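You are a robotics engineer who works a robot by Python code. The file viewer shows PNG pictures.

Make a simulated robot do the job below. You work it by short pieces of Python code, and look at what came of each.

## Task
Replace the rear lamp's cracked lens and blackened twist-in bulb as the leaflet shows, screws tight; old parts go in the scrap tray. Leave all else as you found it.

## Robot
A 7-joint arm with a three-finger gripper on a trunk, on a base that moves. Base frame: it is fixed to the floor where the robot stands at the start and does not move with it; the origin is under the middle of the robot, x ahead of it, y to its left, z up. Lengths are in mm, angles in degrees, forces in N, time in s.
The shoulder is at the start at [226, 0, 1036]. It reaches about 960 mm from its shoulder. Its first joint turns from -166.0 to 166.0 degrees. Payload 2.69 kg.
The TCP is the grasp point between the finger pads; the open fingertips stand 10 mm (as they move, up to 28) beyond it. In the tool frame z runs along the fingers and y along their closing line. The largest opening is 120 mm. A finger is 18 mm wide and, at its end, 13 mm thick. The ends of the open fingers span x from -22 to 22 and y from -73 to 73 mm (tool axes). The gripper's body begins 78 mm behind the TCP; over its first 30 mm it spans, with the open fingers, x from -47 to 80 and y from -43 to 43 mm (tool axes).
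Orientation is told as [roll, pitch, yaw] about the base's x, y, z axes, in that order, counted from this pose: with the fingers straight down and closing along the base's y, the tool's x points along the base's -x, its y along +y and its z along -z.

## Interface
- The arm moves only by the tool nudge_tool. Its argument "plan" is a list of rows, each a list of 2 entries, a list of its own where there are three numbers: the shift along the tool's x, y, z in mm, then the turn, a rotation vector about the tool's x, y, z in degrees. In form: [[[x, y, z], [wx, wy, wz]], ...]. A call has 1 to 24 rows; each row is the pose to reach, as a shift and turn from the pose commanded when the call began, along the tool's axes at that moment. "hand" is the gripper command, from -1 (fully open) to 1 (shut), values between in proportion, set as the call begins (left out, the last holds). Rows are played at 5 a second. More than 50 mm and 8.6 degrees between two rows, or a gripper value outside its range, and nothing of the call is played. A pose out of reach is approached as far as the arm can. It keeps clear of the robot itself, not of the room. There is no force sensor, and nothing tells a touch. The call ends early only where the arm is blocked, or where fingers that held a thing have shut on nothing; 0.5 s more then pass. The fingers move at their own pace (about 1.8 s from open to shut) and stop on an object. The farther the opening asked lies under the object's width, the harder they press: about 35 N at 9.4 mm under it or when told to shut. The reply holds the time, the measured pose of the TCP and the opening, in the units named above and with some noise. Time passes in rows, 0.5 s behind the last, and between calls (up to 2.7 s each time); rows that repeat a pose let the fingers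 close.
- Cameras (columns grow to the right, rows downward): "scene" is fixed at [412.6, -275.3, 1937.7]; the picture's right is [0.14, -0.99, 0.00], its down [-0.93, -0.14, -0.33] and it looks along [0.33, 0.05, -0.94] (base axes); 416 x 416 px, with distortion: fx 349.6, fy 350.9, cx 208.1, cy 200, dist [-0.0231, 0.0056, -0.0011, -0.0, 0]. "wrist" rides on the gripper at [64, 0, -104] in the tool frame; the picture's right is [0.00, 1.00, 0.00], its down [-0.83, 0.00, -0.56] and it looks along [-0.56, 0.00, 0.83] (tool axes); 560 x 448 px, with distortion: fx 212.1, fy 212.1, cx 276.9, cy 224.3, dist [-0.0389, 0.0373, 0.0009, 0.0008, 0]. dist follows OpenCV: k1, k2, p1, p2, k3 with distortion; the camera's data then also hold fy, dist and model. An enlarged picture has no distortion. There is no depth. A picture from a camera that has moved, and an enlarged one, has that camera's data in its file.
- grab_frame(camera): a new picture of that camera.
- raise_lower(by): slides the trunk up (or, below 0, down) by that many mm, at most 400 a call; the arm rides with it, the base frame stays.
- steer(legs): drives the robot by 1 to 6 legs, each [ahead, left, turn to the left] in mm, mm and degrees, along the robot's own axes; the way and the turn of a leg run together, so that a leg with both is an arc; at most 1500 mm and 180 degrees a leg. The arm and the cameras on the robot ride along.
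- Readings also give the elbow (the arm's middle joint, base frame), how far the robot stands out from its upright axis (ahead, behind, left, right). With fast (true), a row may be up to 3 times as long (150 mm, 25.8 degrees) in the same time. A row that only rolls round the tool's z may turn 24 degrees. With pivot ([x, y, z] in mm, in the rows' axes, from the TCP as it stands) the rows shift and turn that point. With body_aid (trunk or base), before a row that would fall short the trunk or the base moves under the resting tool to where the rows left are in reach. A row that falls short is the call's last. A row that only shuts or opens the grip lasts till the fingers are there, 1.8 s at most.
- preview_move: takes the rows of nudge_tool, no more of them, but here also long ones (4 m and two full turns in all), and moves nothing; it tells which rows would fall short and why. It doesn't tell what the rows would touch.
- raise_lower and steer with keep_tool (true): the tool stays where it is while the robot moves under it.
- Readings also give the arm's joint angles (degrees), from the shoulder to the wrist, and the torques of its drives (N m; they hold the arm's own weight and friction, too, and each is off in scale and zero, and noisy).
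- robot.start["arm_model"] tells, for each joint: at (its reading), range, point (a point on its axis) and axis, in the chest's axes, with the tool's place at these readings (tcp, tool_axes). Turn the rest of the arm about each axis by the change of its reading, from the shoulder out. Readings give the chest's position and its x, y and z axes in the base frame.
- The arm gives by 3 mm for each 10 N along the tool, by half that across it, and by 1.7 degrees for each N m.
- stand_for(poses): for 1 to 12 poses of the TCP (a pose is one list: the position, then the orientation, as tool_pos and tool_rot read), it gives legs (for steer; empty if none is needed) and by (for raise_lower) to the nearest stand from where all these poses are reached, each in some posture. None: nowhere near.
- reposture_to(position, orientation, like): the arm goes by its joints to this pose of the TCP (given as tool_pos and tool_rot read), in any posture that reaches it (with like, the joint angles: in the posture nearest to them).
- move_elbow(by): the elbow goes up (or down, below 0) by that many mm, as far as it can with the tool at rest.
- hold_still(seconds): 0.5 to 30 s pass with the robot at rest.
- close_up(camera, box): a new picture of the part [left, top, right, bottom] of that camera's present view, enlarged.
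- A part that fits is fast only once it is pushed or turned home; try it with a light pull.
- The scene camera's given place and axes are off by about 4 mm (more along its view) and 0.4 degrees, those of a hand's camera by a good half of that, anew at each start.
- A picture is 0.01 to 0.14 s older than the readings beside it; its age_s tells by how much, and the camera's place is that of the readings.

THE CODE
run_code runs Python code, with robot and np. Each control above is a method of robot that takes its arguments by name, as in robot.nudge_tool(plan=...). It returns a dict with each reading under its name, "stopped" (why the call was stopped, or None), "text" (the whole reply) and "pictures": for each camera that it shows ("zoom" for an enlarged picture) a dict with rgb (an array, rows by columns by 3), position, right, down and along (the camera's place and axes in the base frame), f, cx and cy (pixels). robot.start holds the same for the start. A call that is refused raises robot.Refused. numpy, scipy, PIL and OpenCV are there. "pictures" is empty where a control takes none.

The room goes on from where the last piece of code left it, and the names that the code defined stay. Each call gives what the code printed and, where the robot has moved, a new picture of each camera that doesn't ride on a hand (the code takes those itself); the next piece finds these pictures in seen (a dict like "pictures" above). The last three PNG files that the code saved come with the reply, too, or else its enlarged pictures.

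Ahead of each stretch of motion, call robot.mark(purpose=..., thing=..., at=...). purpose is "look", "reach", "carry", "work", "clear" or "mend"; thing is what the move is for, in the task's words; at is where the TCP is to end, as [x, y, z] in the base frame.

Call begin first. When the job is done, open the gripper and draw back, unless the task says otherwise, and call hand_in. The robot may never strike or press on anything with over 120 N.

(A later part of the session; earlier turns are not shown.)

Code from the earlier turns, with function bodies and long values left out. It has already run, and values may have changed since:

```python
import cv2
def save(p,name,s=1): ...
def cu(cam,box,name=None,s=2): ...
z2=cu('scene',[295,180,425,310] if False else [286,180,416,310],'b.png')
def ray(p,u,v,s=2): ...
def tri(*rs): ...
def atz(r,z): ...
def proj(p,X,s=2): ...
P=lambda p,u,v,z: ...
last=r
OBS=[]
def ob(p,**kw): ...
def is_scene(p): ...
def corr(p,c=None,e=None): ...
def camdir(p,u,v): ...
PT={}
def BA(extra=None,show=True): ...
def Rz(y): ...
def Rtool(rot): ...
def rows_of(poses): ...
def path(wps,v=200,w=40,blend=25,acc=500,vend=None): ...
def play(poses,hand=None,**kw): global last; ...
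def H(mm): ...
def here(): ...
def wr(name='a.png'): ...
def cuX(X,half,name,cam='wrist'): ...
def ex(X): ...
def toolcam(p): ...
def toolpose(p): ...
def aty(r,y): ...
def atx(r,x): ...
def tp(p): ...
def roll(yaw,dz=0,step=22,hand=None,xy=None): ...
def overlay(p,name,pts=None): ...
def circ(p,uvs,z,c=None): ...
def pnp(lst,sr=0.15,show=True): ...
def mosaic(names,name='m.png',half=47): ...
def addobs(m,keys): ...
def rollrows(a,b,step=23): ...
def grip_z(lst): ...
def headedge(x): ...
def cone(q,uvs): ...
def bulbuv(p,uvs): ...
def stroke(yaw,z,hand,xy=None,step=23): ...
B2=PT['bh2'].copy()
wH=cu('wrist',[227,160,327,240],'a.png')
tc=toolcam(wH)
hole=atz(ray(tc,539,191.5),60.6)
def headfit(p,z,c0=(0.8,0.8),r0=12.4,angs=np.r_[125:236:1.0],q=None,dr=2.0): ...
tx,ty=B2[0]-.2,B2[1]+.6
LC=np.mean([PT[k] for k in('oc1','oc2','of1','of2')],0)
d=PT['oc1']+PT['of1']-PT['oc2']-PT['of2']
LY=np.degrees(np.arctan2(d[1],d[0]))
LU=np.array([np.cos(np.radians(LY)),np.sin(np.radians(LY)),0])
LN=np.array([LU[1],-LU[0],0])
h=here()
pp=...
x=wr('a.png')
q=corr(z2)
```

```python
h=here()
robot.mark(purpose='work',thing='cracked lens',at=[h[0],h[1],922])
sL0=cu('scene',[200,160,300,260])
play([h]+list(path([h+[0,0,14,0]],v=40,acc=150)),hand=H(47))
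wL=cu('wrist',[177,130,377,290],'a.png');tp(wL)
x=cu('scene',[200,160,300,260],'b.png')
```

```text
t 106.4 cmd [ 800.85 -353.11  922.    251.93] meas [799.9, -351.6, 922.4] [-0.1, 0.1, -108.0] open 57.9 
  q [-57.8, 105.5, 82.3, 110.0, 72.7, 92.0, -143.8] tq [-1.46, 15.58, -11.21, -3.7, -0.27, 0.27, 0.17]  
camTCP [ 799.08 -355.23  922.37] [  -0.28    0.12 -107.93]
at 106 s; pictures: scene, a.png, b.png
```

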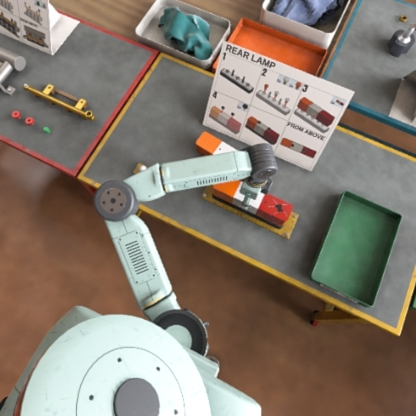

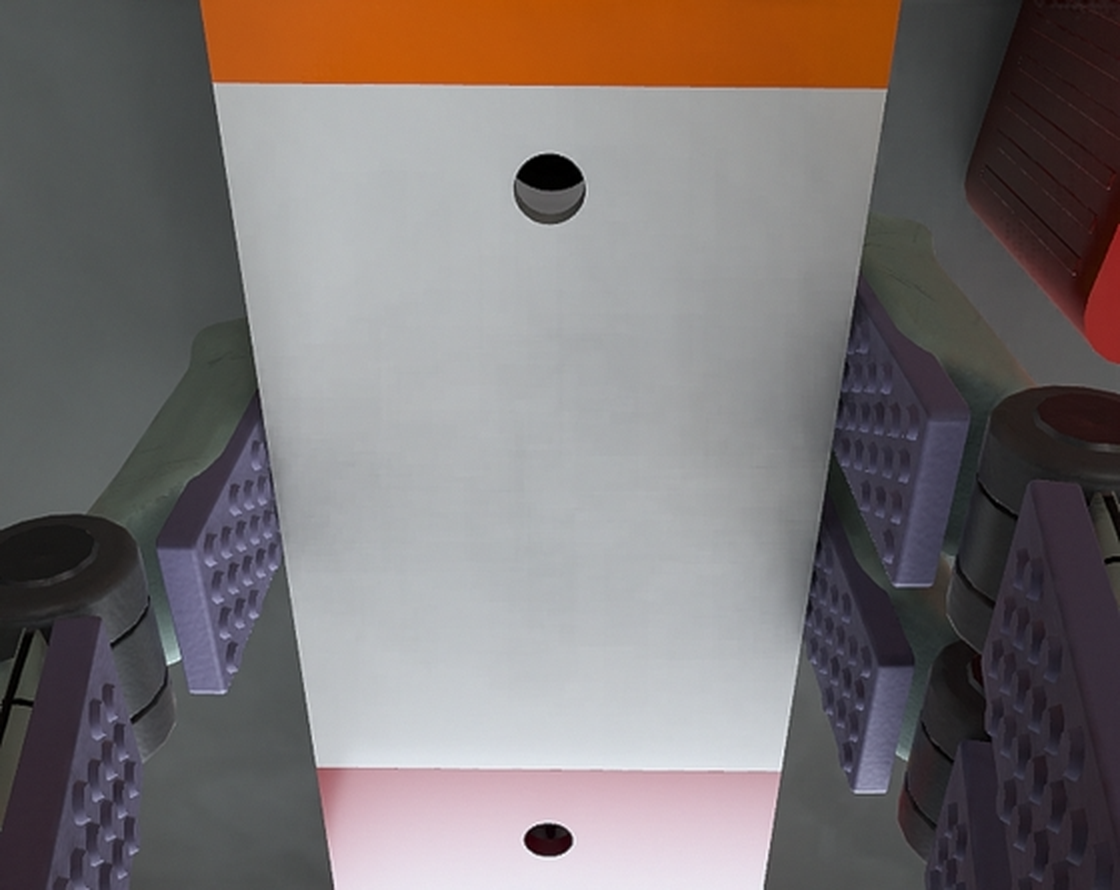

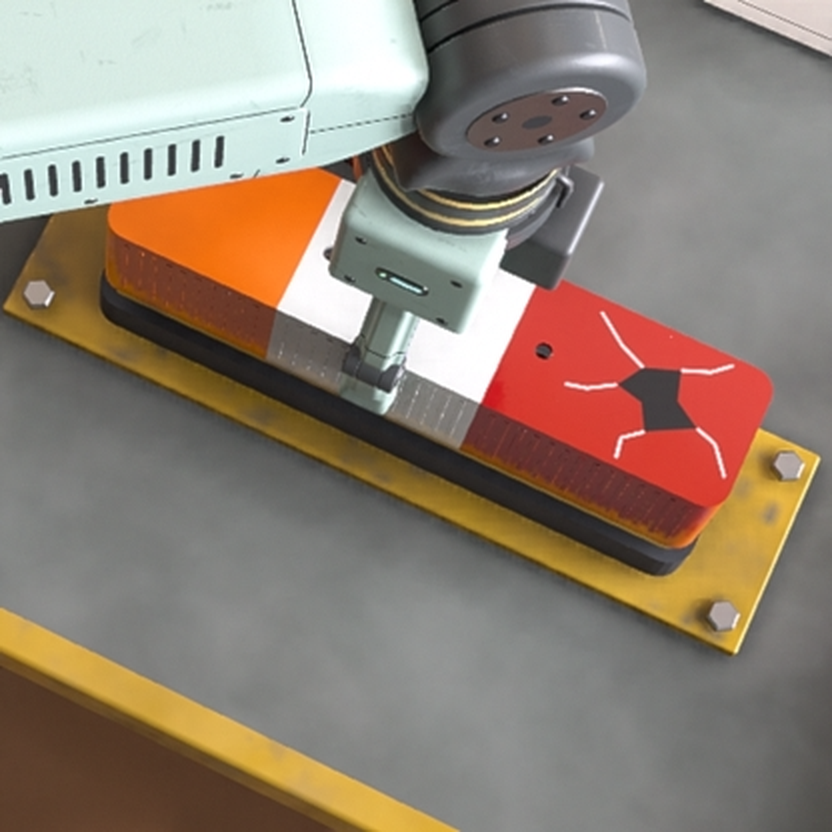

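```python
TC=np.array([705,-711,825.]);TL=TC-22*LU
h=here()
robot.mark(purpose='carry',thing='cracked lens',at=[TL[0],TL[1],881])
pp=path([[h[0],h[1],1012,h[3]],[TL[0]+4,TL[1]+14,990,162],[TL[0],TL[1],940,162],[TL[0],TL[1],890,162]],v=220,w=42,blend=32,vend=300);print(len(pp))
play(pp)
wT=wr('a.png');tp(wT)
sT=cu('scene',[286,180,416,310],'b.png')
sM=cu('scene',[200,160,300,260],'c.png')
```

```text
18
t 110.2 cmd [ 698.18 -731.92  890.    162.  ] meas [697.1, -731.7, 890.9] [-0.2, 0.1, 162.3] open 57.9 
  q [1.9, 98.9, 88.0, 73.8, 82.1, 94.4, -76.5] tq [-1.26, 21.08, -10.71, -1.49, -0.23, 0.03, 0.05]  
camTCP [ 698.31 -732.2   890.12] [ -0.11   0.16 162.17]
at 110 s; pictures: scene, a.png, b.png, c.png
```

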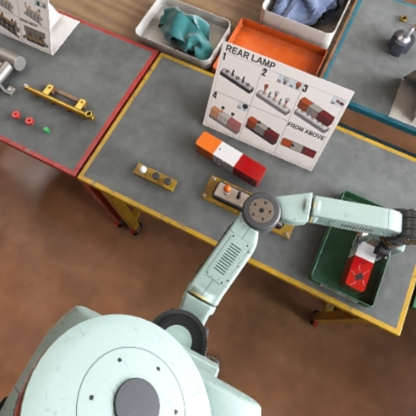

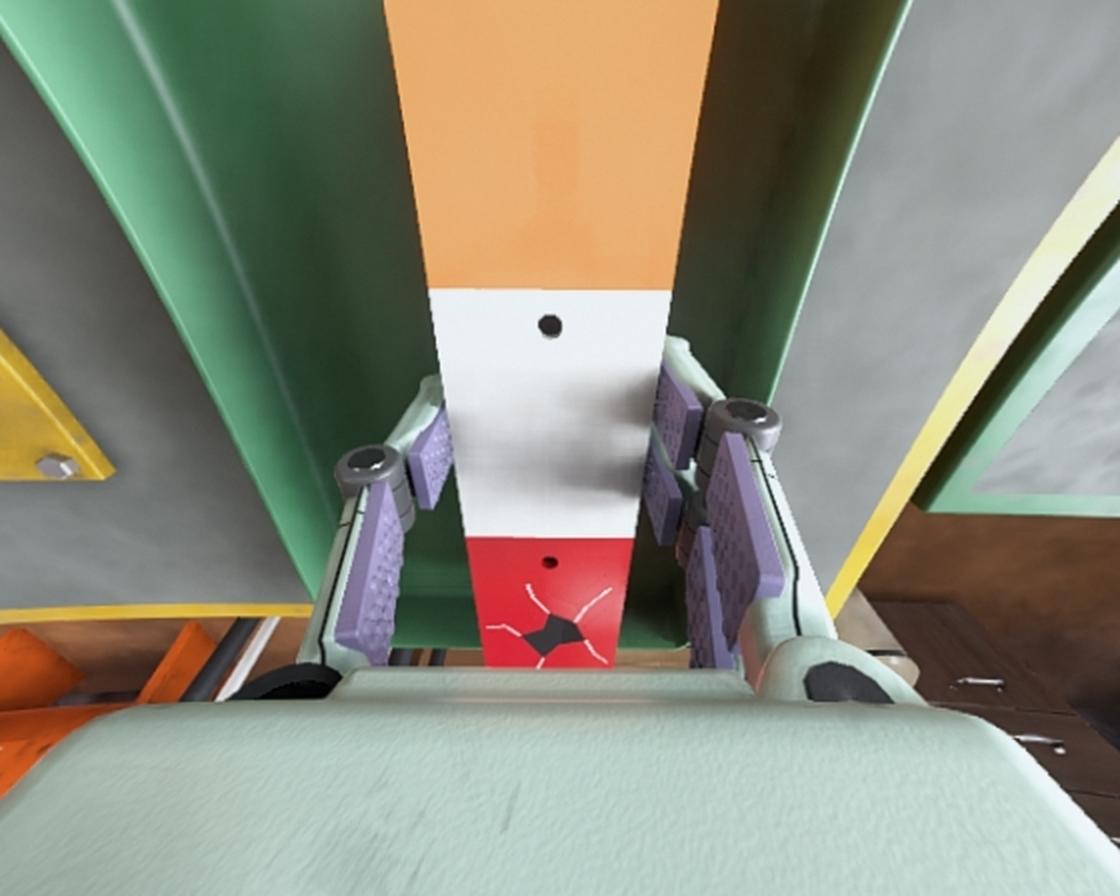

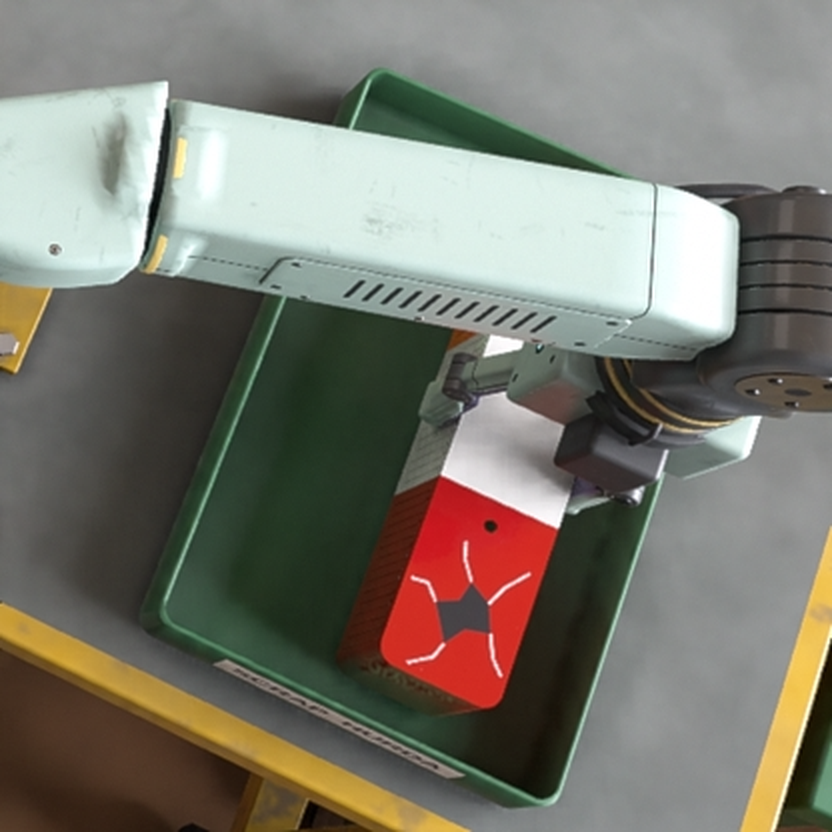

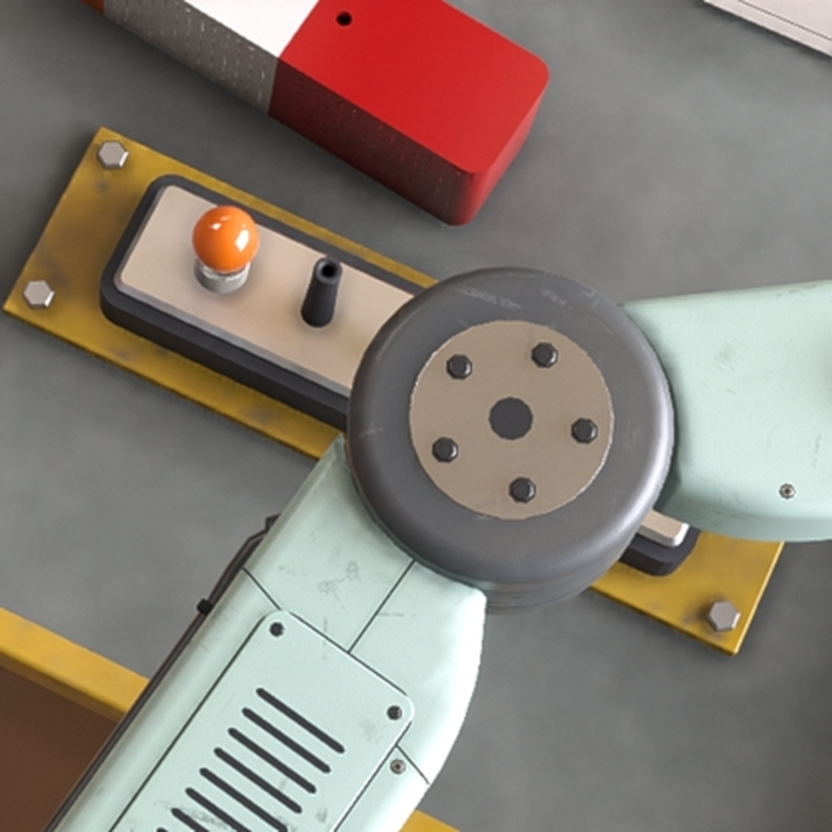

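```python
h=here();play(path([[h[0],h[1],880.3,162]],v=40,acc=150))
h=here()
robot.mark(purpose='clear',thing='cracked lens',at=[h[0],h[1],940])
play([h],hand=H(74))
A=LC-95*LU
robot.mark(purpose='reach',thing='blackened bulb',at=[A[0],A[1],970])
play(path([[h[0],h[1],955,162],[A[0],A[1],970,72]],v=220,w=42,blend=35))
wU=wr('a.png');tp(wU)
sU=cu('scene',[200,160,300,260],'b.png')
sT=cu('scene',[286,180,416,310],'c.png')
```

```text
t 111.1 cmd [ 698.18 -731.92  880.3   162.  ] meas [697.3, -731.5, 883.4] [-0.1, 0.0, 162.3] open 57.9 
  q [1.8, 98.3, 88.5, 74.1, 82.4, 93.8, -76.5] tq [-2.25, 18.89, -9.17, -1.43, -0.16, 0.35, 0.15]  
t 111.9 cmd [ 698.18 -731.92  880.3   162.  ] meas [697.8, -731.7, 882.3] [-0.1, 0.0, 162.3] open 74.6 
  q [1.7, 98.2, 88.6, 74.2, 82.5, 93.6, -76.6] tq [-1.46, 20.56, -10.52, -1.3, -0.21, 0.09, 0.1]  
t 115.2 cmd [ 771.39 -443.43  970.     72.  ] meas [770.5, -443.1, 970.7] [-0.3, 0.1, 71.8] open 74.6 
  q [-44.2, 104.9, 75.6, 105.5, 71.8, 99.2, 25.4] tq [-1.17, 14.61, -10.62, -3.28, -0.35, 0.22, 0.13]  
camTCP [ 772.24 -444.62  971.  ] [-0.22  0.18 71.83]
at 115 s; pictures: scene, a.png, b.png, c.png
```

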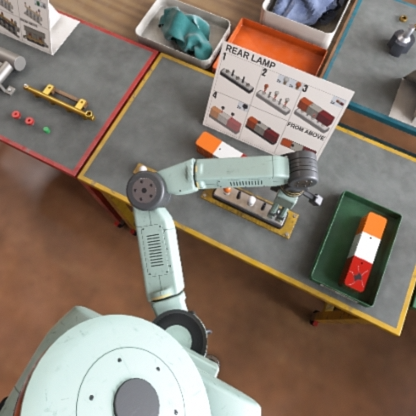

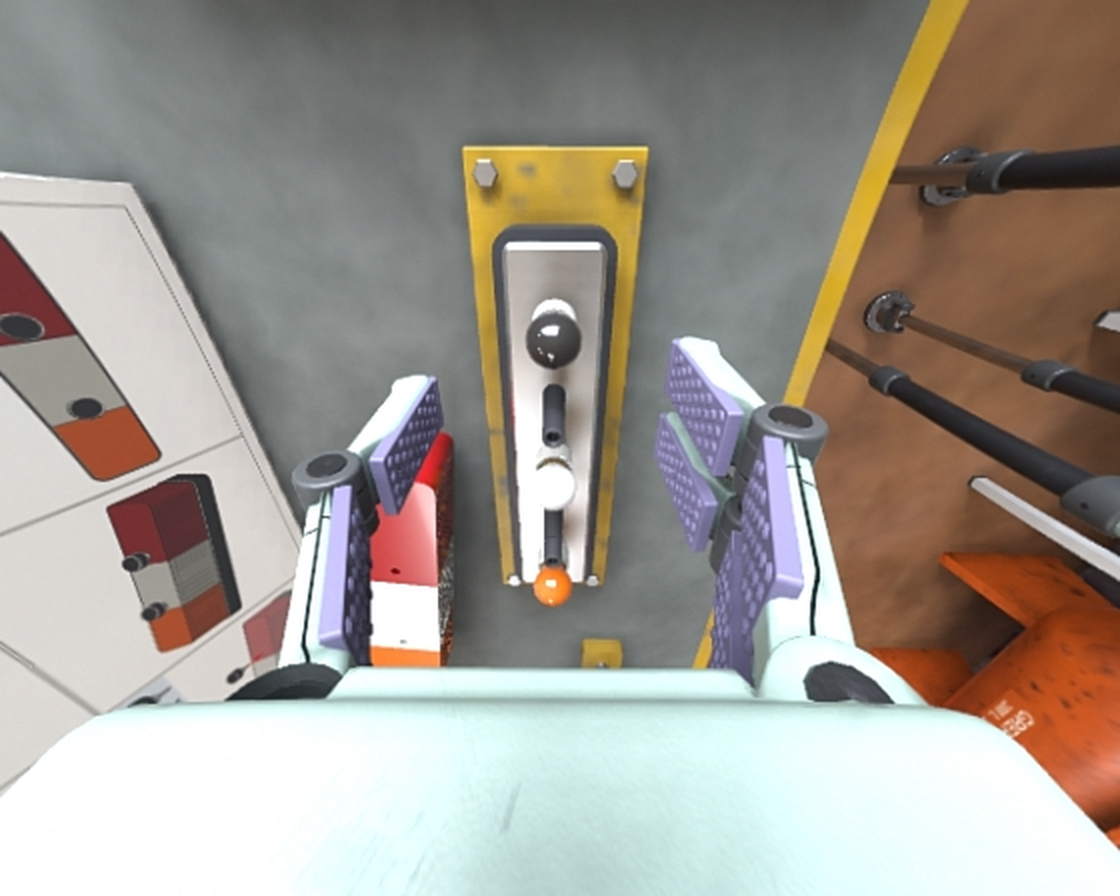

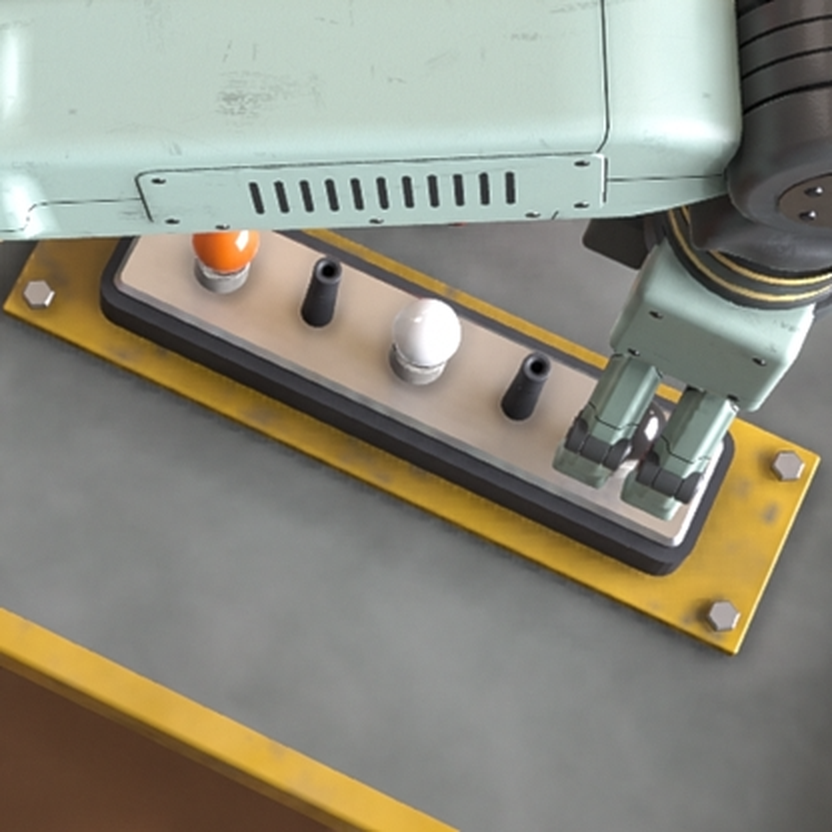

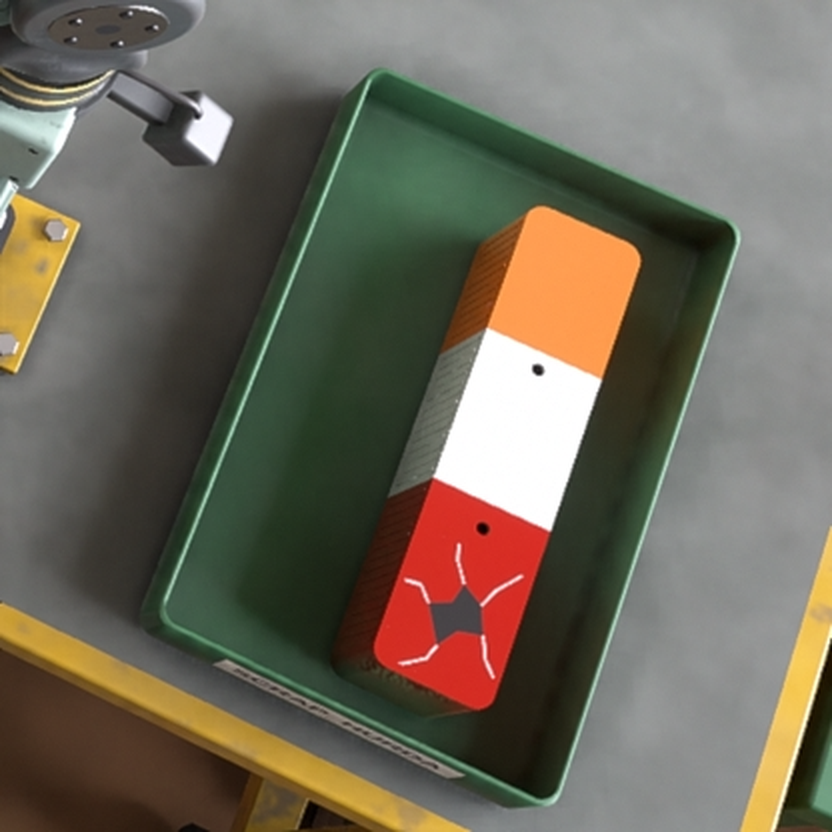

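```python
wU1=cu('wrist',[227,110,327,190],'a.png')
wU2=cu('wrist',[207,195,347,307],'b.png')
sU2=cu('scene',[215,168,281,234],'c.png')
wU3=cu('wrist',[222,60,332,148])
```

```text
at 115 s; pictures: a.png, b.png, c.png
```

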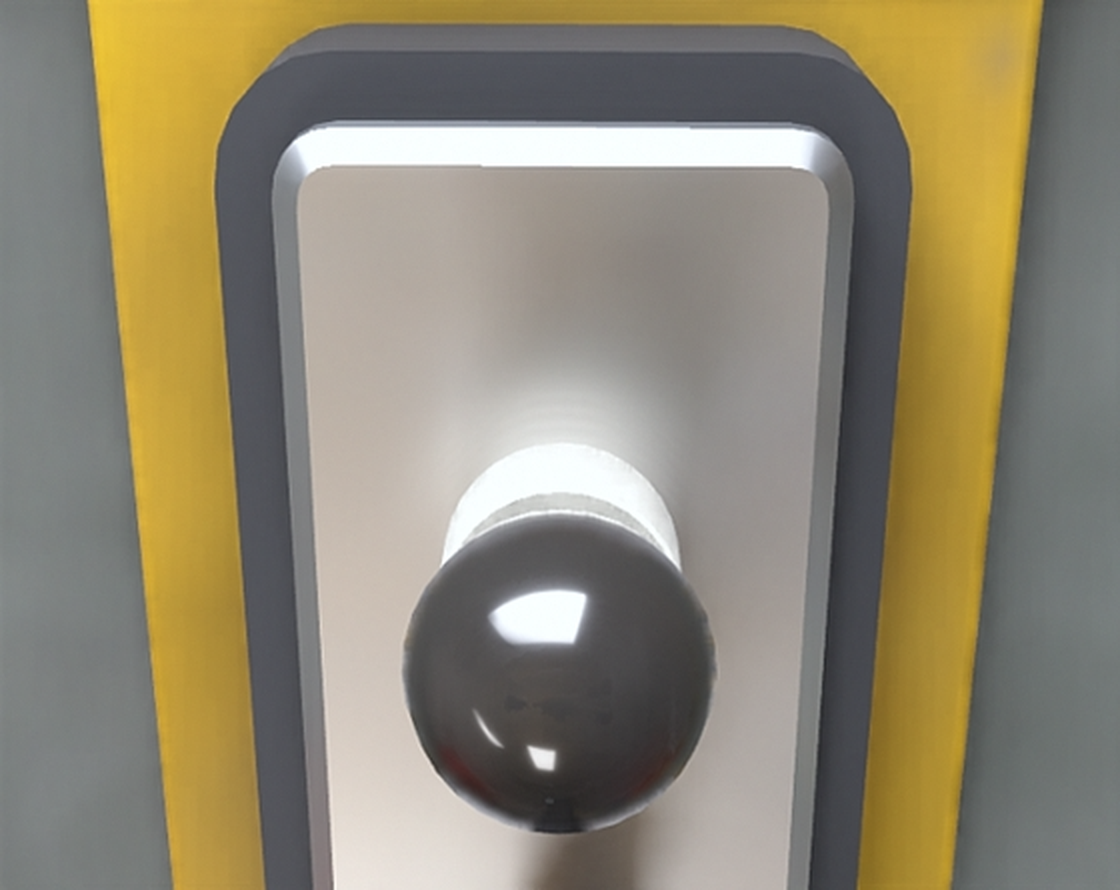

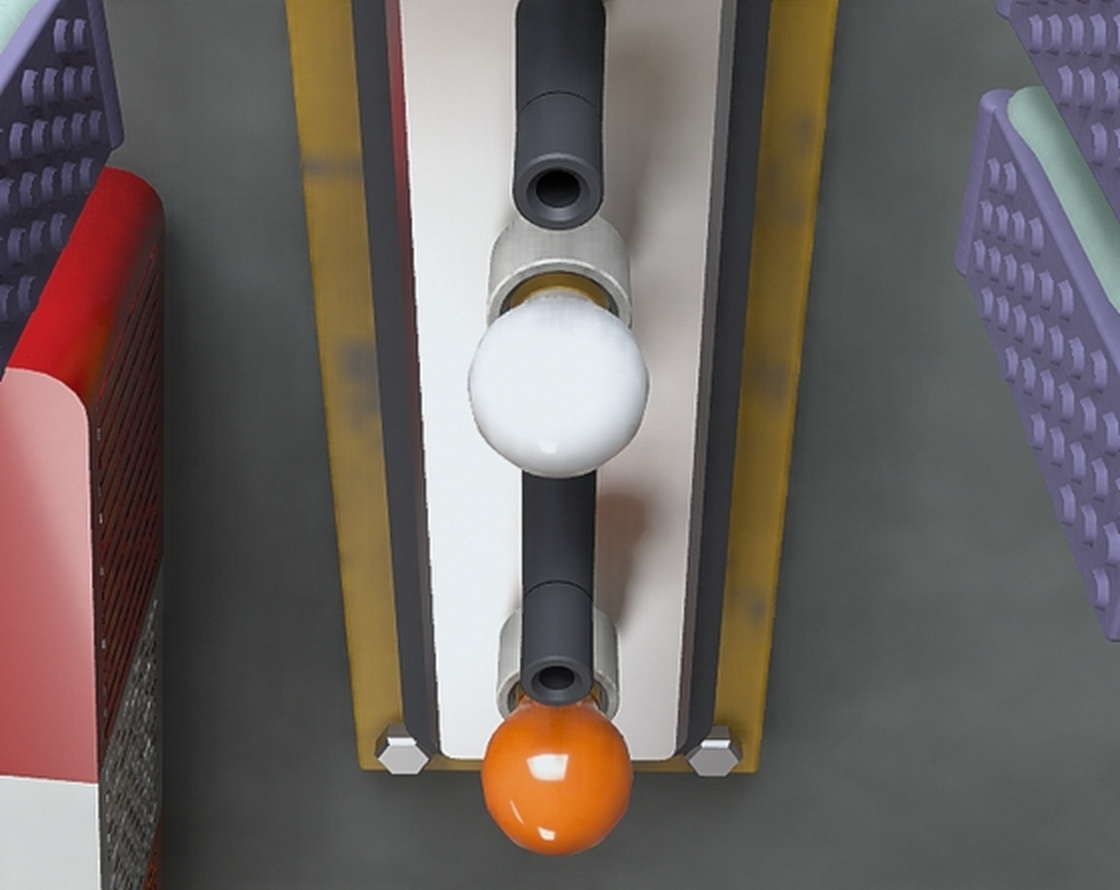

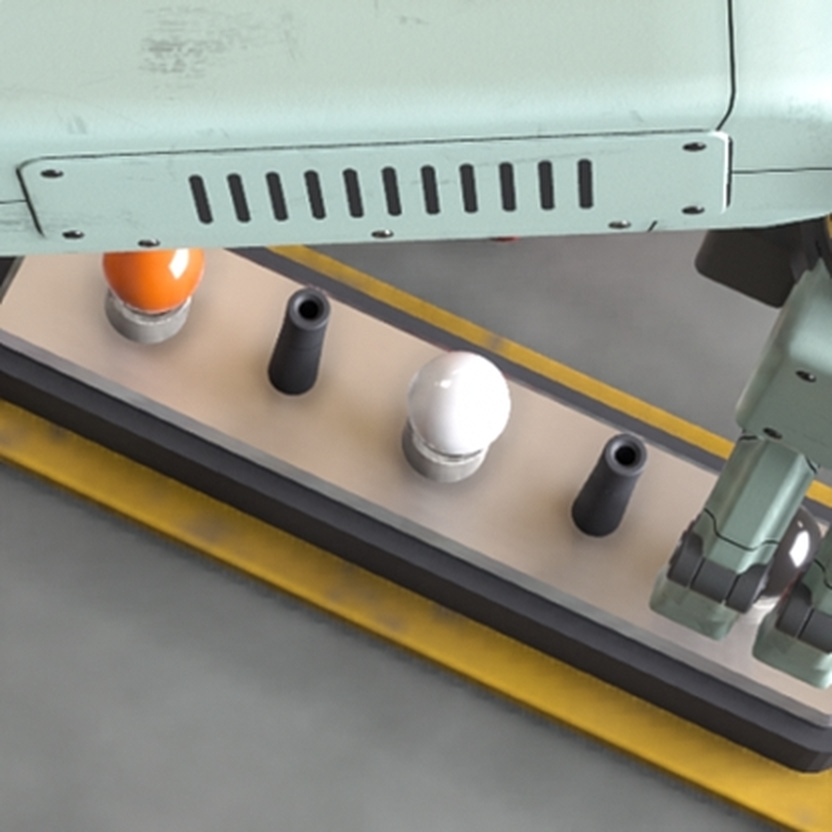

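```python
save(wU3,'a.png',2)
mU=mosaic(['nc1','nc2','nh1','nh2'])
```

```text
at 115 s; pictures: a.png, m.png
```

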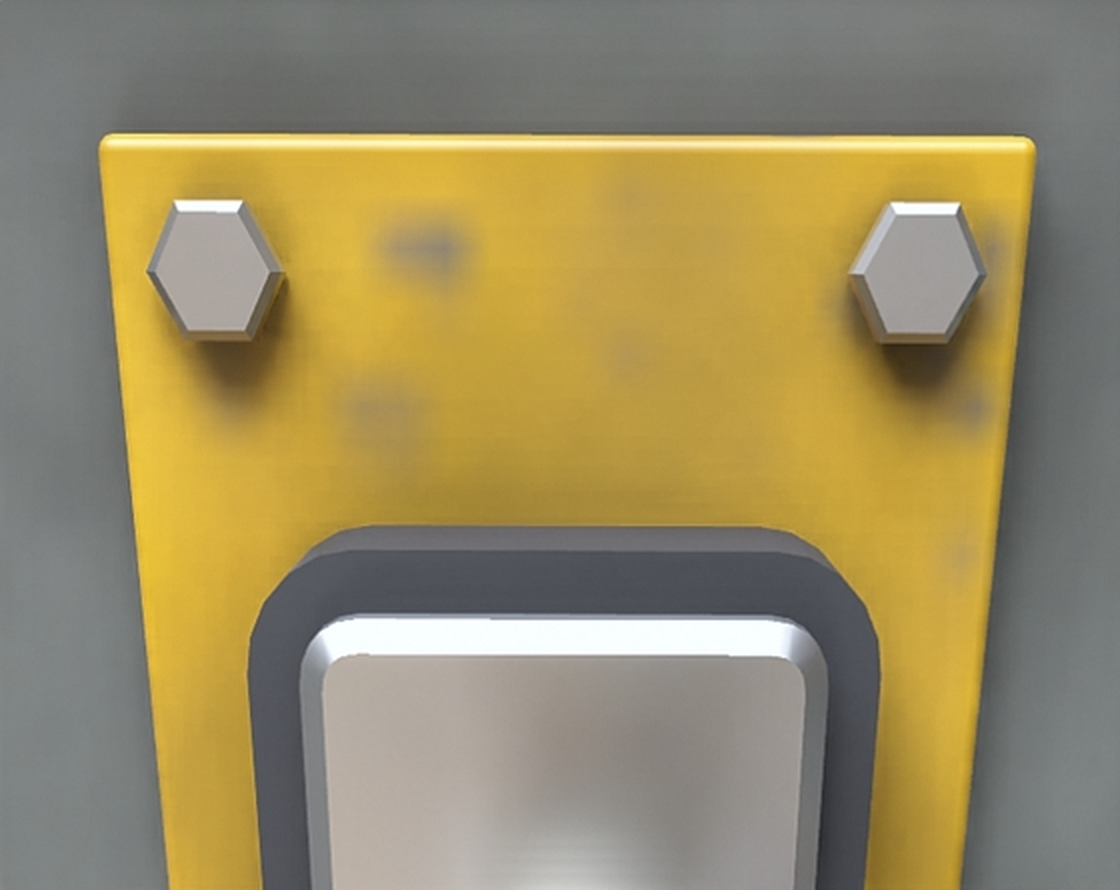

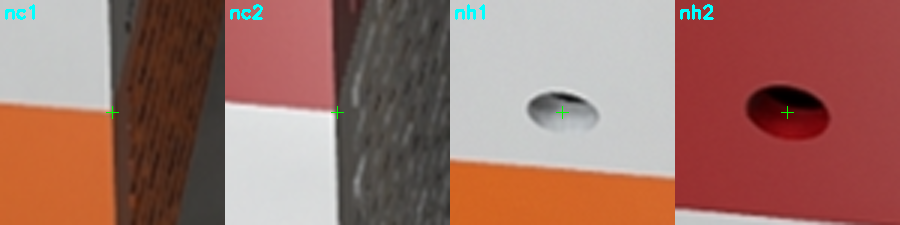

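```python
addobs(mU,['nc1','nc2','nh1','nh2'])
ob(wU3,boltr=(919,274),boltrf=(212.5,272))
ob(sU,boltr=(723.5,615),boltrf=(789,465))
ob(wU2,boltn=(715,759),boltf=(402,757),p2=(558,194.5),p1=(559,680),b2=(559,389),b1=(557,777))
ob(sU2,p1=(310,307),p2=(626,453),b2=(459.5,402))
ob(sM,b1=(226,238))
PT.pop('oh1',None)
BA(ex)
lst=[(o[1],o[0],o[2],o[3]) for o in OBS if tuple(o[1]['position'])==tuple(wU1['position'])]
eU=pnp(lst)
q=corr(wU1,None,eU)
rr,al=cone(q,[(403,668),(717,670),(560,834),(560,514),(445,563),(676,565),(440,775),(680,775)])
BB=atz(rr,PT['b2'][2]);print('black bulb',BB,'r',np.linalg.norm(BB-rr[0])*np.sin(al),'by radius',rr[0]+rr[1]*12.86/np.sin(al))
L=lambda X:np.array([(X-LC)@LU,(X-LC)@LN,X[2]])
for k in ('b1','b2','p1','p2','s1','s2'):print(k,L(PT[k]))
print(L(BB))
for z in (855,857,865,867,869): print(z,circ(wU1,[(560,444),(480,470),(645,473),(450,525),(675,530)],z,q),circ(wU2,[(558,258),(500,288),(618,288),(487,320),(632,320)],z,corr(wU2,None,eU)))
```

```text
b1 [ 823.8  -283.25  890.02] [0.32 0.55 2.25]
b2 [ 797.14 -364.24  890.59] [0.29 0.5  2.28]
bh1 [850.75 -38.94 836.07] [0.26 0.26 2.19]
bh2 [836.79 -81.76 836.08] [0.25 0.27 2.19]
boltf [ 876.36 -232.58  833.54] [0.23 0.23 2.19]
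boltn [ 811.39 -211.19  833.65] [0.19 0.2  2.19]
boltr [ 718.42 -495.27  833.7 ] [0.26 0.28 2.2 ]
boltrf [ 783.16 -516.4   835.01] [0.46 0.31 3.28]
nb [866.31   8.65 851.34] [0.28 0.26 2.19]
nb2 [ 908.42 -294.37  822.16] [0.44 0.47 2.24]
nc1 [ 943.52 -219.72  879.52] [0.24 0.21 2.19]
nc2 [ 907.98 -293.81  879.52] [0.2  0.17 2.19]
nf1 [ 995.79 -244.7   879.56] [0.32 0.25 2.19]
nf2 [ 960.23 -318.91  879.68] [0.26 0.2  2.19]
nh1 [ 965.7  -240.58  879.55] [0.26 0.23 2.19]
nh2 [ 928.58 -318.17  879.48] [0.22 0.19 2.19]
ob2 [ 760.78 -383.9   850.83] [0.25 0.61 2.3 ]
oc1 [ 785.96 -305.24  909.34] [0.14 0.15 2.18]
oc2 [ 760.36 -383.39  909.27] [0.17 0.19 2.18]
of1 [ 841.15 -323.31  909.46] [0.17 0.15 2.18]
of2 [ 815.6  -401.52  909.35] [0.17 0.2  2.18]
p1 [ 810.38 -323.31  906.04] [0.29 0.52 2.24]
p2 [ 783.95 -405.    906.61] [0.27 0.46 2.3 ]
s1 [ 810.56 -322.6   927.11] [0.22 0.21 2.2 ]
s2 [ 783.8  -404.86  927.14] [0.19 0.21 2.18]
cal {'s': array([ 0.21, -0.19,  1.98, -0.1 ,  0.28, -0.18]), 'w': array([ 1.53, -1.35, -3.15,  0.1 , -0.15, -0.02])} [0.18 1.21 1.81 0.04 0.04 0.04] rms 0.6256017384126052 pose rms [0.35 0.27 0.18 0.04 0.04 0.04]
worst [('boltf', (622, 374), np.float64(2.1)), ('nc2', (324, 314), np.float64(2.0)), ('s2', (225, 597), np.float64(1.8)), ('boltf', (33, 550), np.float64(1.7))]
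PnP grip centre [ 771.29 -445.22  971.15] [-0.22  0.18 71.84] at tip [ 771.35 -445.31  951.15] res [-0.1  -0.34 -0.75 -0.16  0.62  0.41  0.64  0.53  0.15 -0.07  0.1  -0.09 -1.02  0.23  0.53 -0.32 -0.05 -0.18 -0.3   0.07 -0.   -0.12 -0.17  0.07]
black bulb [ 770.75 -445.17  890.59] r 12.829320847575906 by radius [ 770.8  -445.02  890.14]
b1 [ 73.53   0.16 890.02]
b2 [-11.73  -0.08 890.59]
p1 [ 31.28  -0.19 906.04]
p2 [-54.57   0.03 906.61]
s1 [ 32.01  -0.23 927.11]
s2 [-54.49  -0.16 927.14]
[-96.85  -0.07 890.59]
855 (array([ 771.17, -443.99,  855.  ]), np.float64(11.205052106417682), np.float64(0.1931243046655548)) (array([ 801.59, -351.04,  855.  ]), np.float64(11.787648503233607), np.float64(0.2902914483853566))
857 (array([ 770.98, -444.55,  857.  ]), np.float64(11.104205387241766), np.float64(0.1913861643746365)) (array([ 801.12, -352.45,  857.  ]), np.float64(11.681558351484062), np.float64(0.2876787929590741))
865 (array([ 770.2 , -446.82,  865.  ]), np.float64(10.700818510530102), np.float64(0.18443360321371388)) (array([ 799.25, -358.06,  865.  ]), np.float64(11.257197744432938), np.float64(0.2772281712580295))
867 (array([ 770.01, -447.38,  867.  ]), np.float64(10.599971791350074), np.float64(0.18269546292405975)) (array([ 798.79, -359.46,  867.  ]), np.float64(11.151107592667257), np.float64(0.2746155158322304))
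869 (array([ 769.81, -447.95,  869.  ]), np.float64(10.499125072166658), np.float64(0.18095732263368555)) (array([ 798.32, -360.86,  869.  ]), np.float64(11.045017440948701), np.float64(0.27200286040761135))
at 115 s; pictures: none, as the robot has not moved
```

```python
BB=np.array([770.8,-445.1,890.2])
bx,by=BB[0]+.2,BB[1]+.9
robot.mark(purpose='reach',thing='blackened bulb',at=[BB[0],BB[1],905])
play(path([[bx,by,904.7,72]],v=100,acc=250),hand=H(44))
wV0=cu('wrist',[207,140,347,252],'a.png');tp(wV0)
robot.mark(purpose='work',thing='blackened bulb',at=[BB[0],BB[1],903])
play([here()],hand=H(18.5))
wV1=cu('wrist',[207,140,347,252],'b.png');tp(wV1)
```

```text
t 116.7 cmd [ 771.  -444.2  904.7   72. ] meas [769.3, -442.5, 905.5] [-0.3, 0.1, 71.8] open 44.3 
  q [-44.7, 100.4, 81.6, 109.5, 77.6, 94.2, 24.0] tq [-1.35, 15.06, -10.66, -2.24, -0.21, 0.07, 0.08]  
camTCP [ 770.19 -444.86  904.75] [-0.21  0.13 71.79]
t 117.7 cmd [ 771.  -444.2  904.7   72. ] meas [769.7, -442.7, 905.4] [-0.3, 0.1, 71.8] open 24.9 
  q [-44.7, 100.3, 81.6, 109.5, 77.6, 94.2, 24.1] tq [-1.14, 15.53, -10.51, -2.9, -0.36, 0.23, 0.13]  
camTCP [ 770.61 -444.96  904.65] [-0.22  0.13 71.79]
at 118 s; pictures: scene, a.png, b.png
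```

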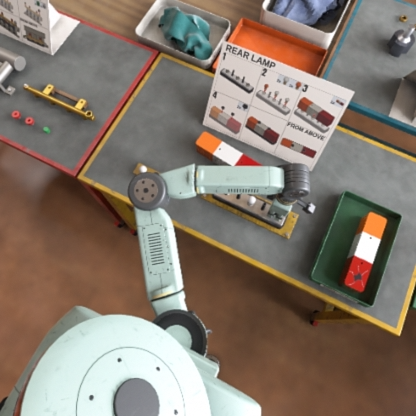

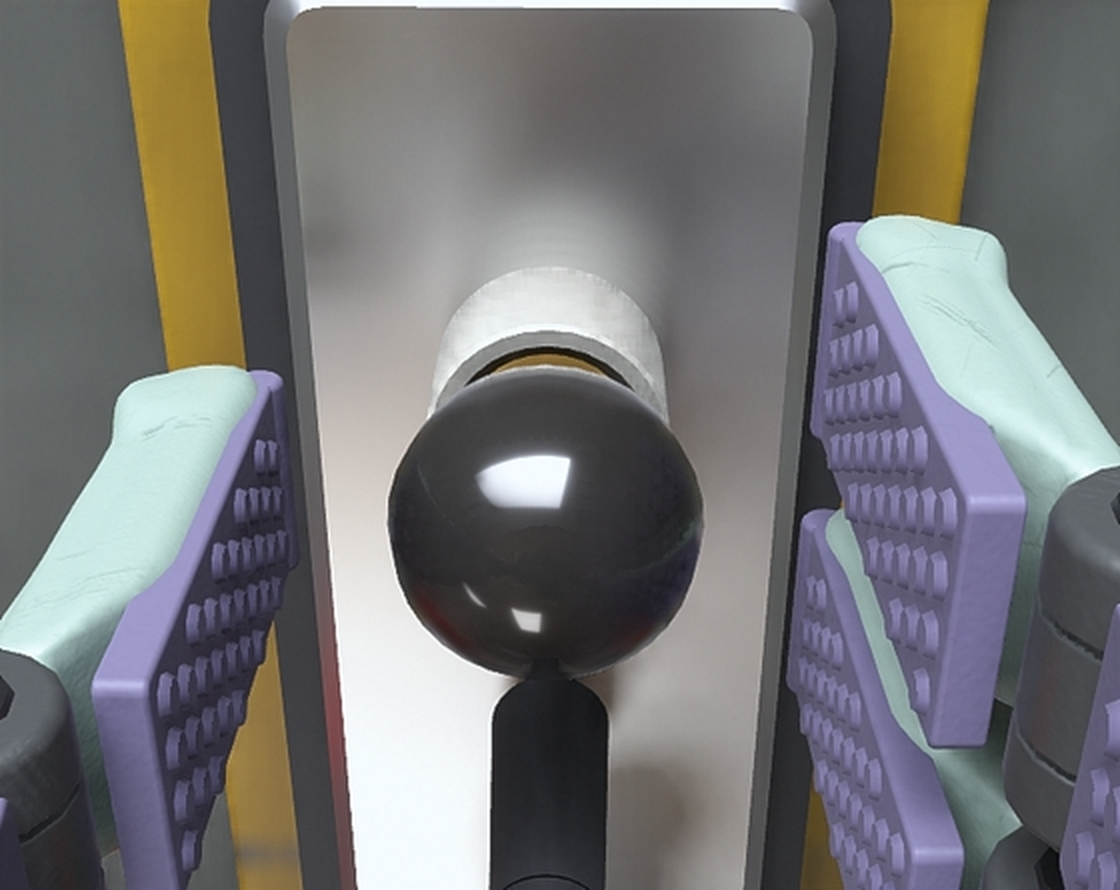

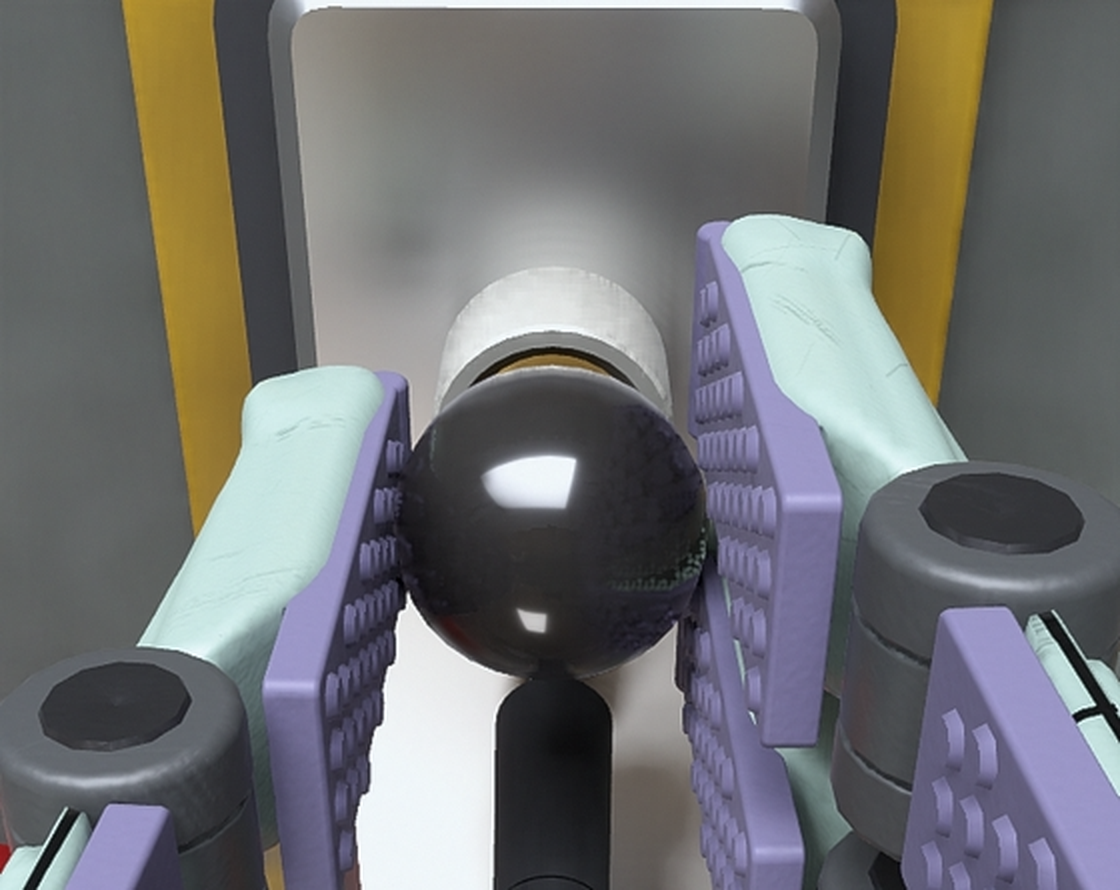

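```python
h=here()
play([h+[0,0,-2.5,0],h+[0,0,-2.5,5],h+[0,0,-2.5,12],h+[0,0,-2.5,20]])
wV2=cu('wrist',[207,140,347,252],'a.png');tp(wV2)
for i in range(3):
    if abs(last['joint torques'][6]-0.11)>0.17: break
    h=here();play([h+[0,0,0,7],h+[0,0,0,14],h+[0,0,0,20]])
    wV3=cu('wrist',[207,140,347,252],'b.png');tp(wV3)
```

```text
t 118.9 cmd [ 771.  -444.2  902.2   92. ] meas [769.7, -442.6, 905.7] [-0.1, 0.1, 92.0] open 24.9 
  q [-44.9, 102.0, 82.8, 109.4, 76.5, 92.7, 4.4] tq [-1.77, 14.21, -8.72, -2.13, -0.37, -0.03, 0.02]  
camTCP [ 770.26 -444.89  906.29] [-0.25  0.1  91.88]
t 120.0 cmd [ 771.  -444.2  902.2  112. ] meas [769.7, -442.5, 906.0] [0.0, 0.2, 111.9] open 24.9 
  q [-45.1, 103.7, 83.9, 109.4, 75.2, 91.0, -15.1] tq [-1.54, 13.37, -8.16, -2.15, -0.38, 0.0, 0.06]  
camTCP [ 769.53 -443.27  905.11] [ -0.05   0.17 111.9 ]
t 120.9 cmd [ 771.  -444.2  902.2  132. ] meas [770.5, -444.0, 906.5] [-0.2, 0.3, 132.0] open 24.9 
  q [-45.3, 105.6, 85.2, 109.4, 73.9, 89.2, -34.8] tq [-0.63, 13.68, -8.3, -2.76, -0.4, -0.17, 0.1]  
camTCP [ 771.97 -444.33  905.31] [ -0.1    0.26 132.08]
t 121.9 cmd [ 771.  -444.2  902.2  152. ] meas [770.5, -444.0, 906.8] [-0.2, 0.3, 152.1] open 24.9 
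  q [-45.3, 107.7, 86.6, 109.3, 72.4, 87.4, -54.4] tq [-0.73, 13.6, -8.51, -2.68, -0.21, -0.74, 0.07]  
camTCP [ 770.95 -443.83  905.64] [ -0.21   0.14 152.1 ]
at 122 s; pictures: scene, a.png, b.png
```

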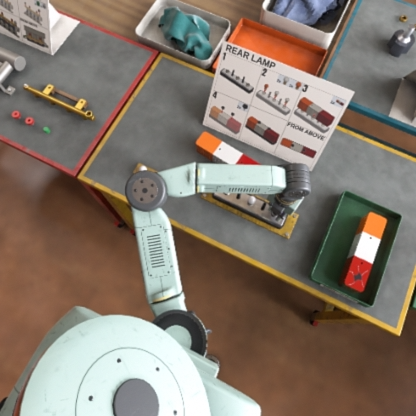

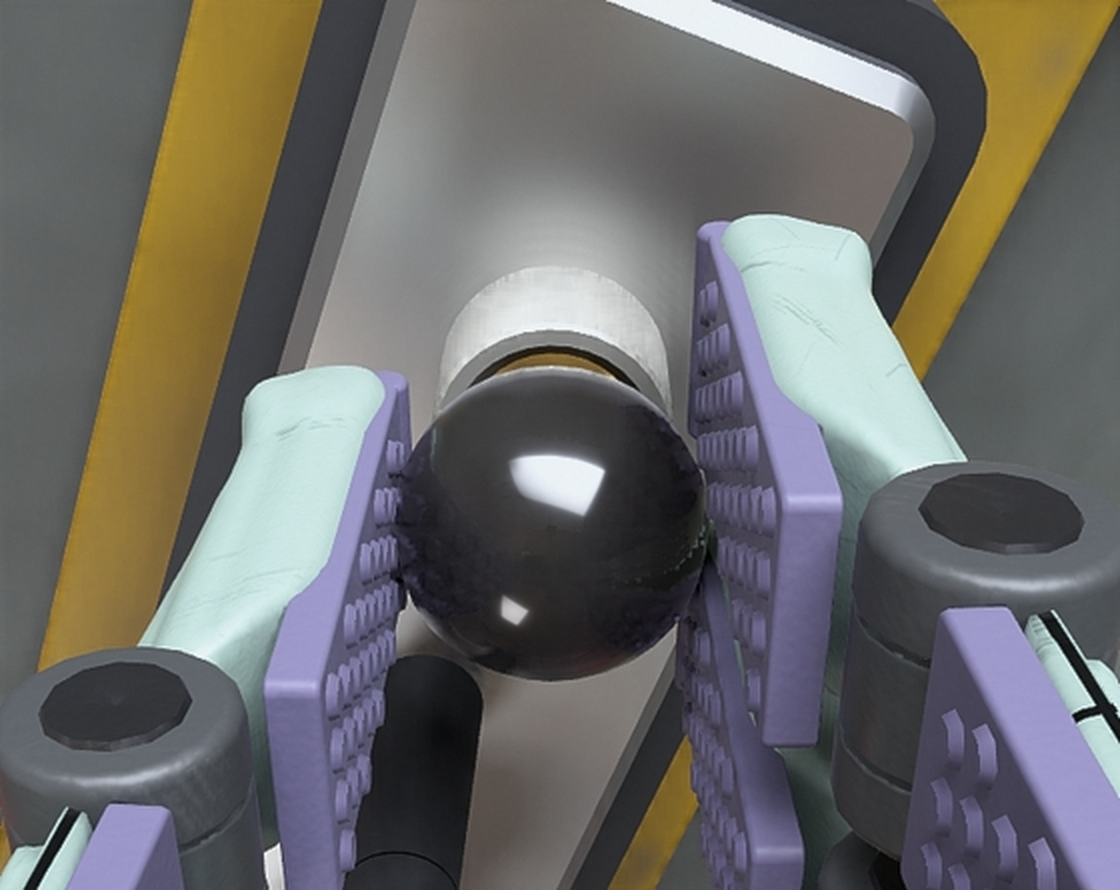

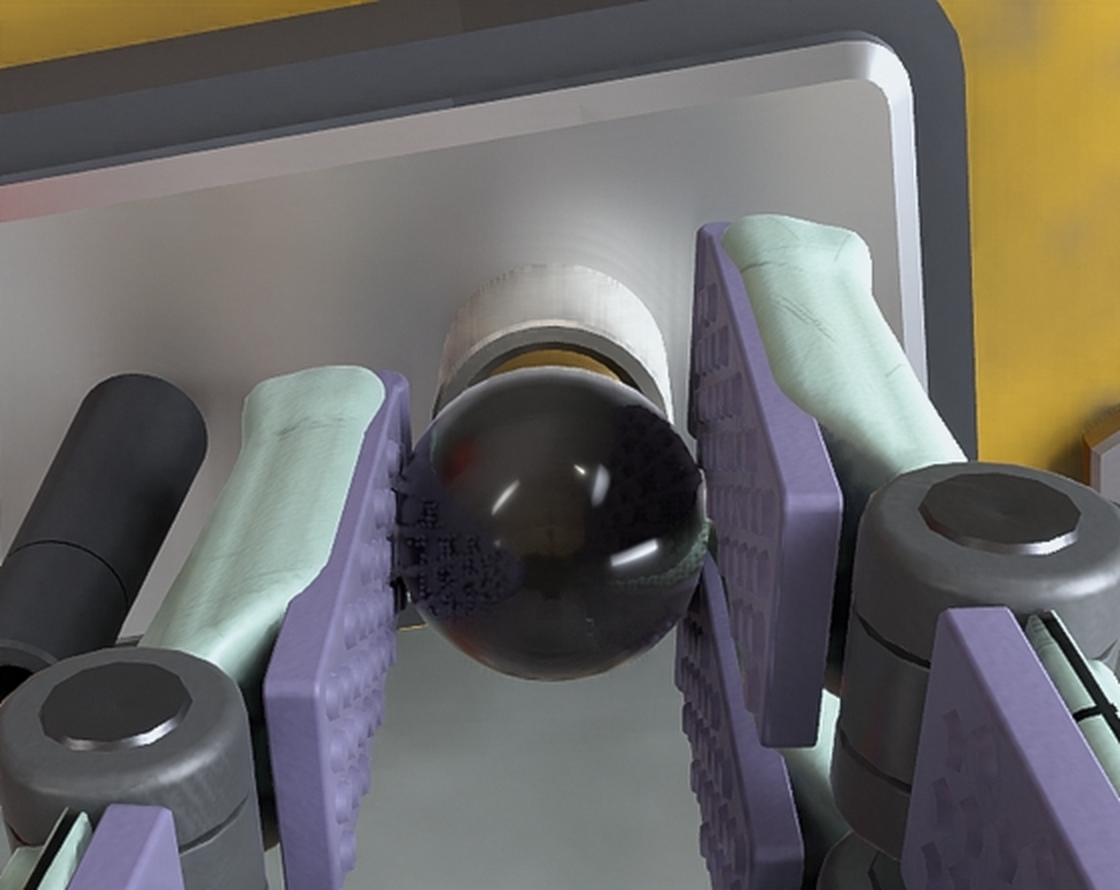

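```python
h=here()
play([[h[0],h[1],906,156],[h[0],h[1],909.5,162]])
wV4=cu('wrist',[207,140,347,252],'a.png');tp(wV4)
```

```text
t 122.5 cmd [ 771.  -444.2  909.5  162. ] meas [770.5, -444.0, 907.0] [-0.2, 0.0, 161.9] open 24.9 
  q [-45.4, 107.8, 86.6, 109.4, 72.3, 87.3, -64.0] tq [-0.43, 17.18, -14.6, -3.98, -0.74, -0.35, 0.06]  
camTCP [ 770.74 -442.96  907.11] [ -0.3    0.08 161.73]
at 123 s; pictures: scene, a.png
```

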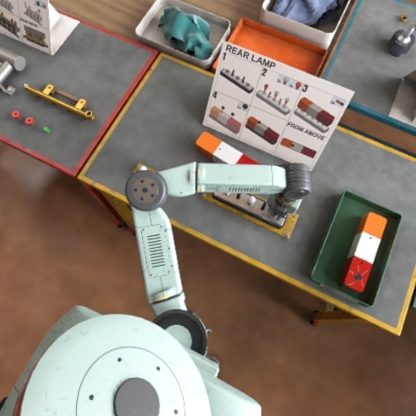

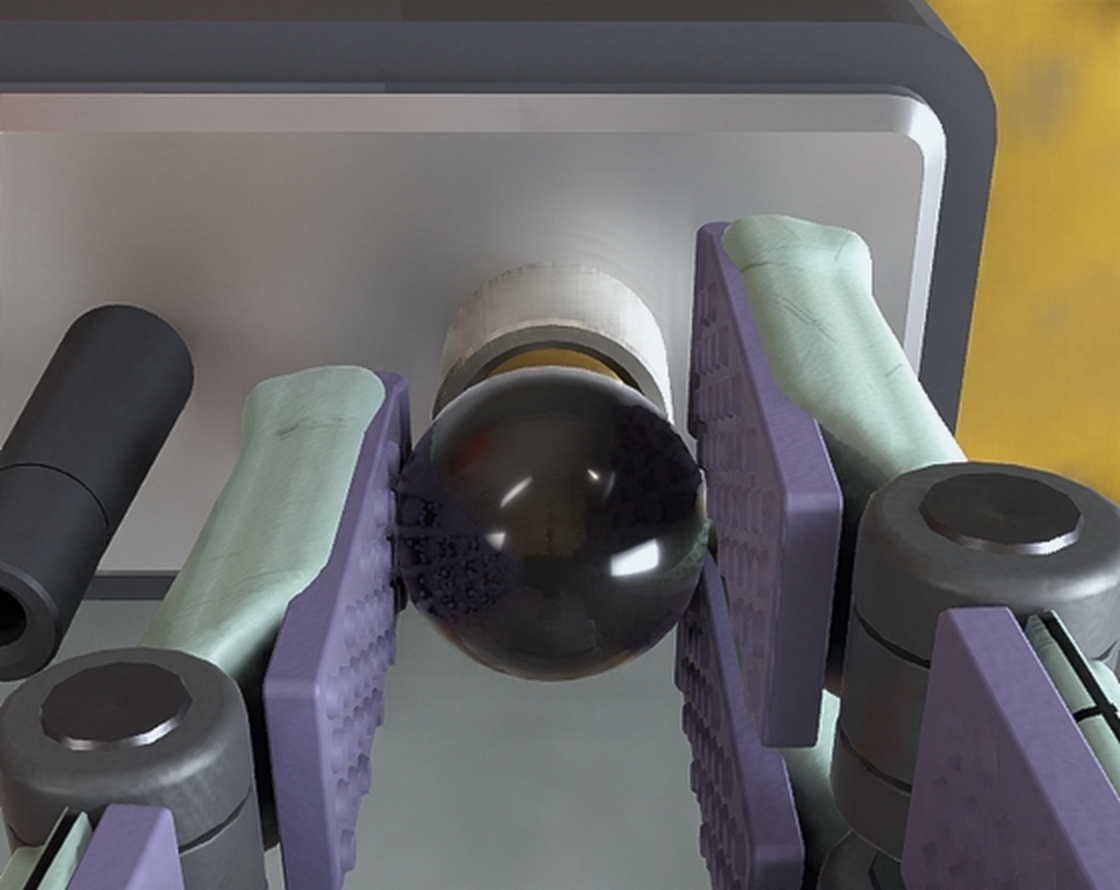

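```python
for i in range(3):
    h=here();play([h+[0,0,.2,8],h+[0,0,.4,20],h+[0,0,.6,30]])
    wV4=cu('wrist',[207,140,347,252],'a.png');tp(wV4)
    if last['joint torques'][2]>-12.0: break
```

```text
t 123.6 cmd [ 771.  -444.2  910.1  192. ] meas [770.6, -444.3, 910.9] [-0.2, 0.1, -167.7] open 24.9 
  q [-45.2, 108.3, 86.5, 109.0, 71.6, 87.5, -94.2] tq [-0.21, 15.23, -11.17, -4.32, -0.1, -0.59, 0.08]  
camTCP [ 770.17 -444.13  911.36] [  -0.2     0.12 -167.88]
at 124 s; pictures: scene, a.png
```

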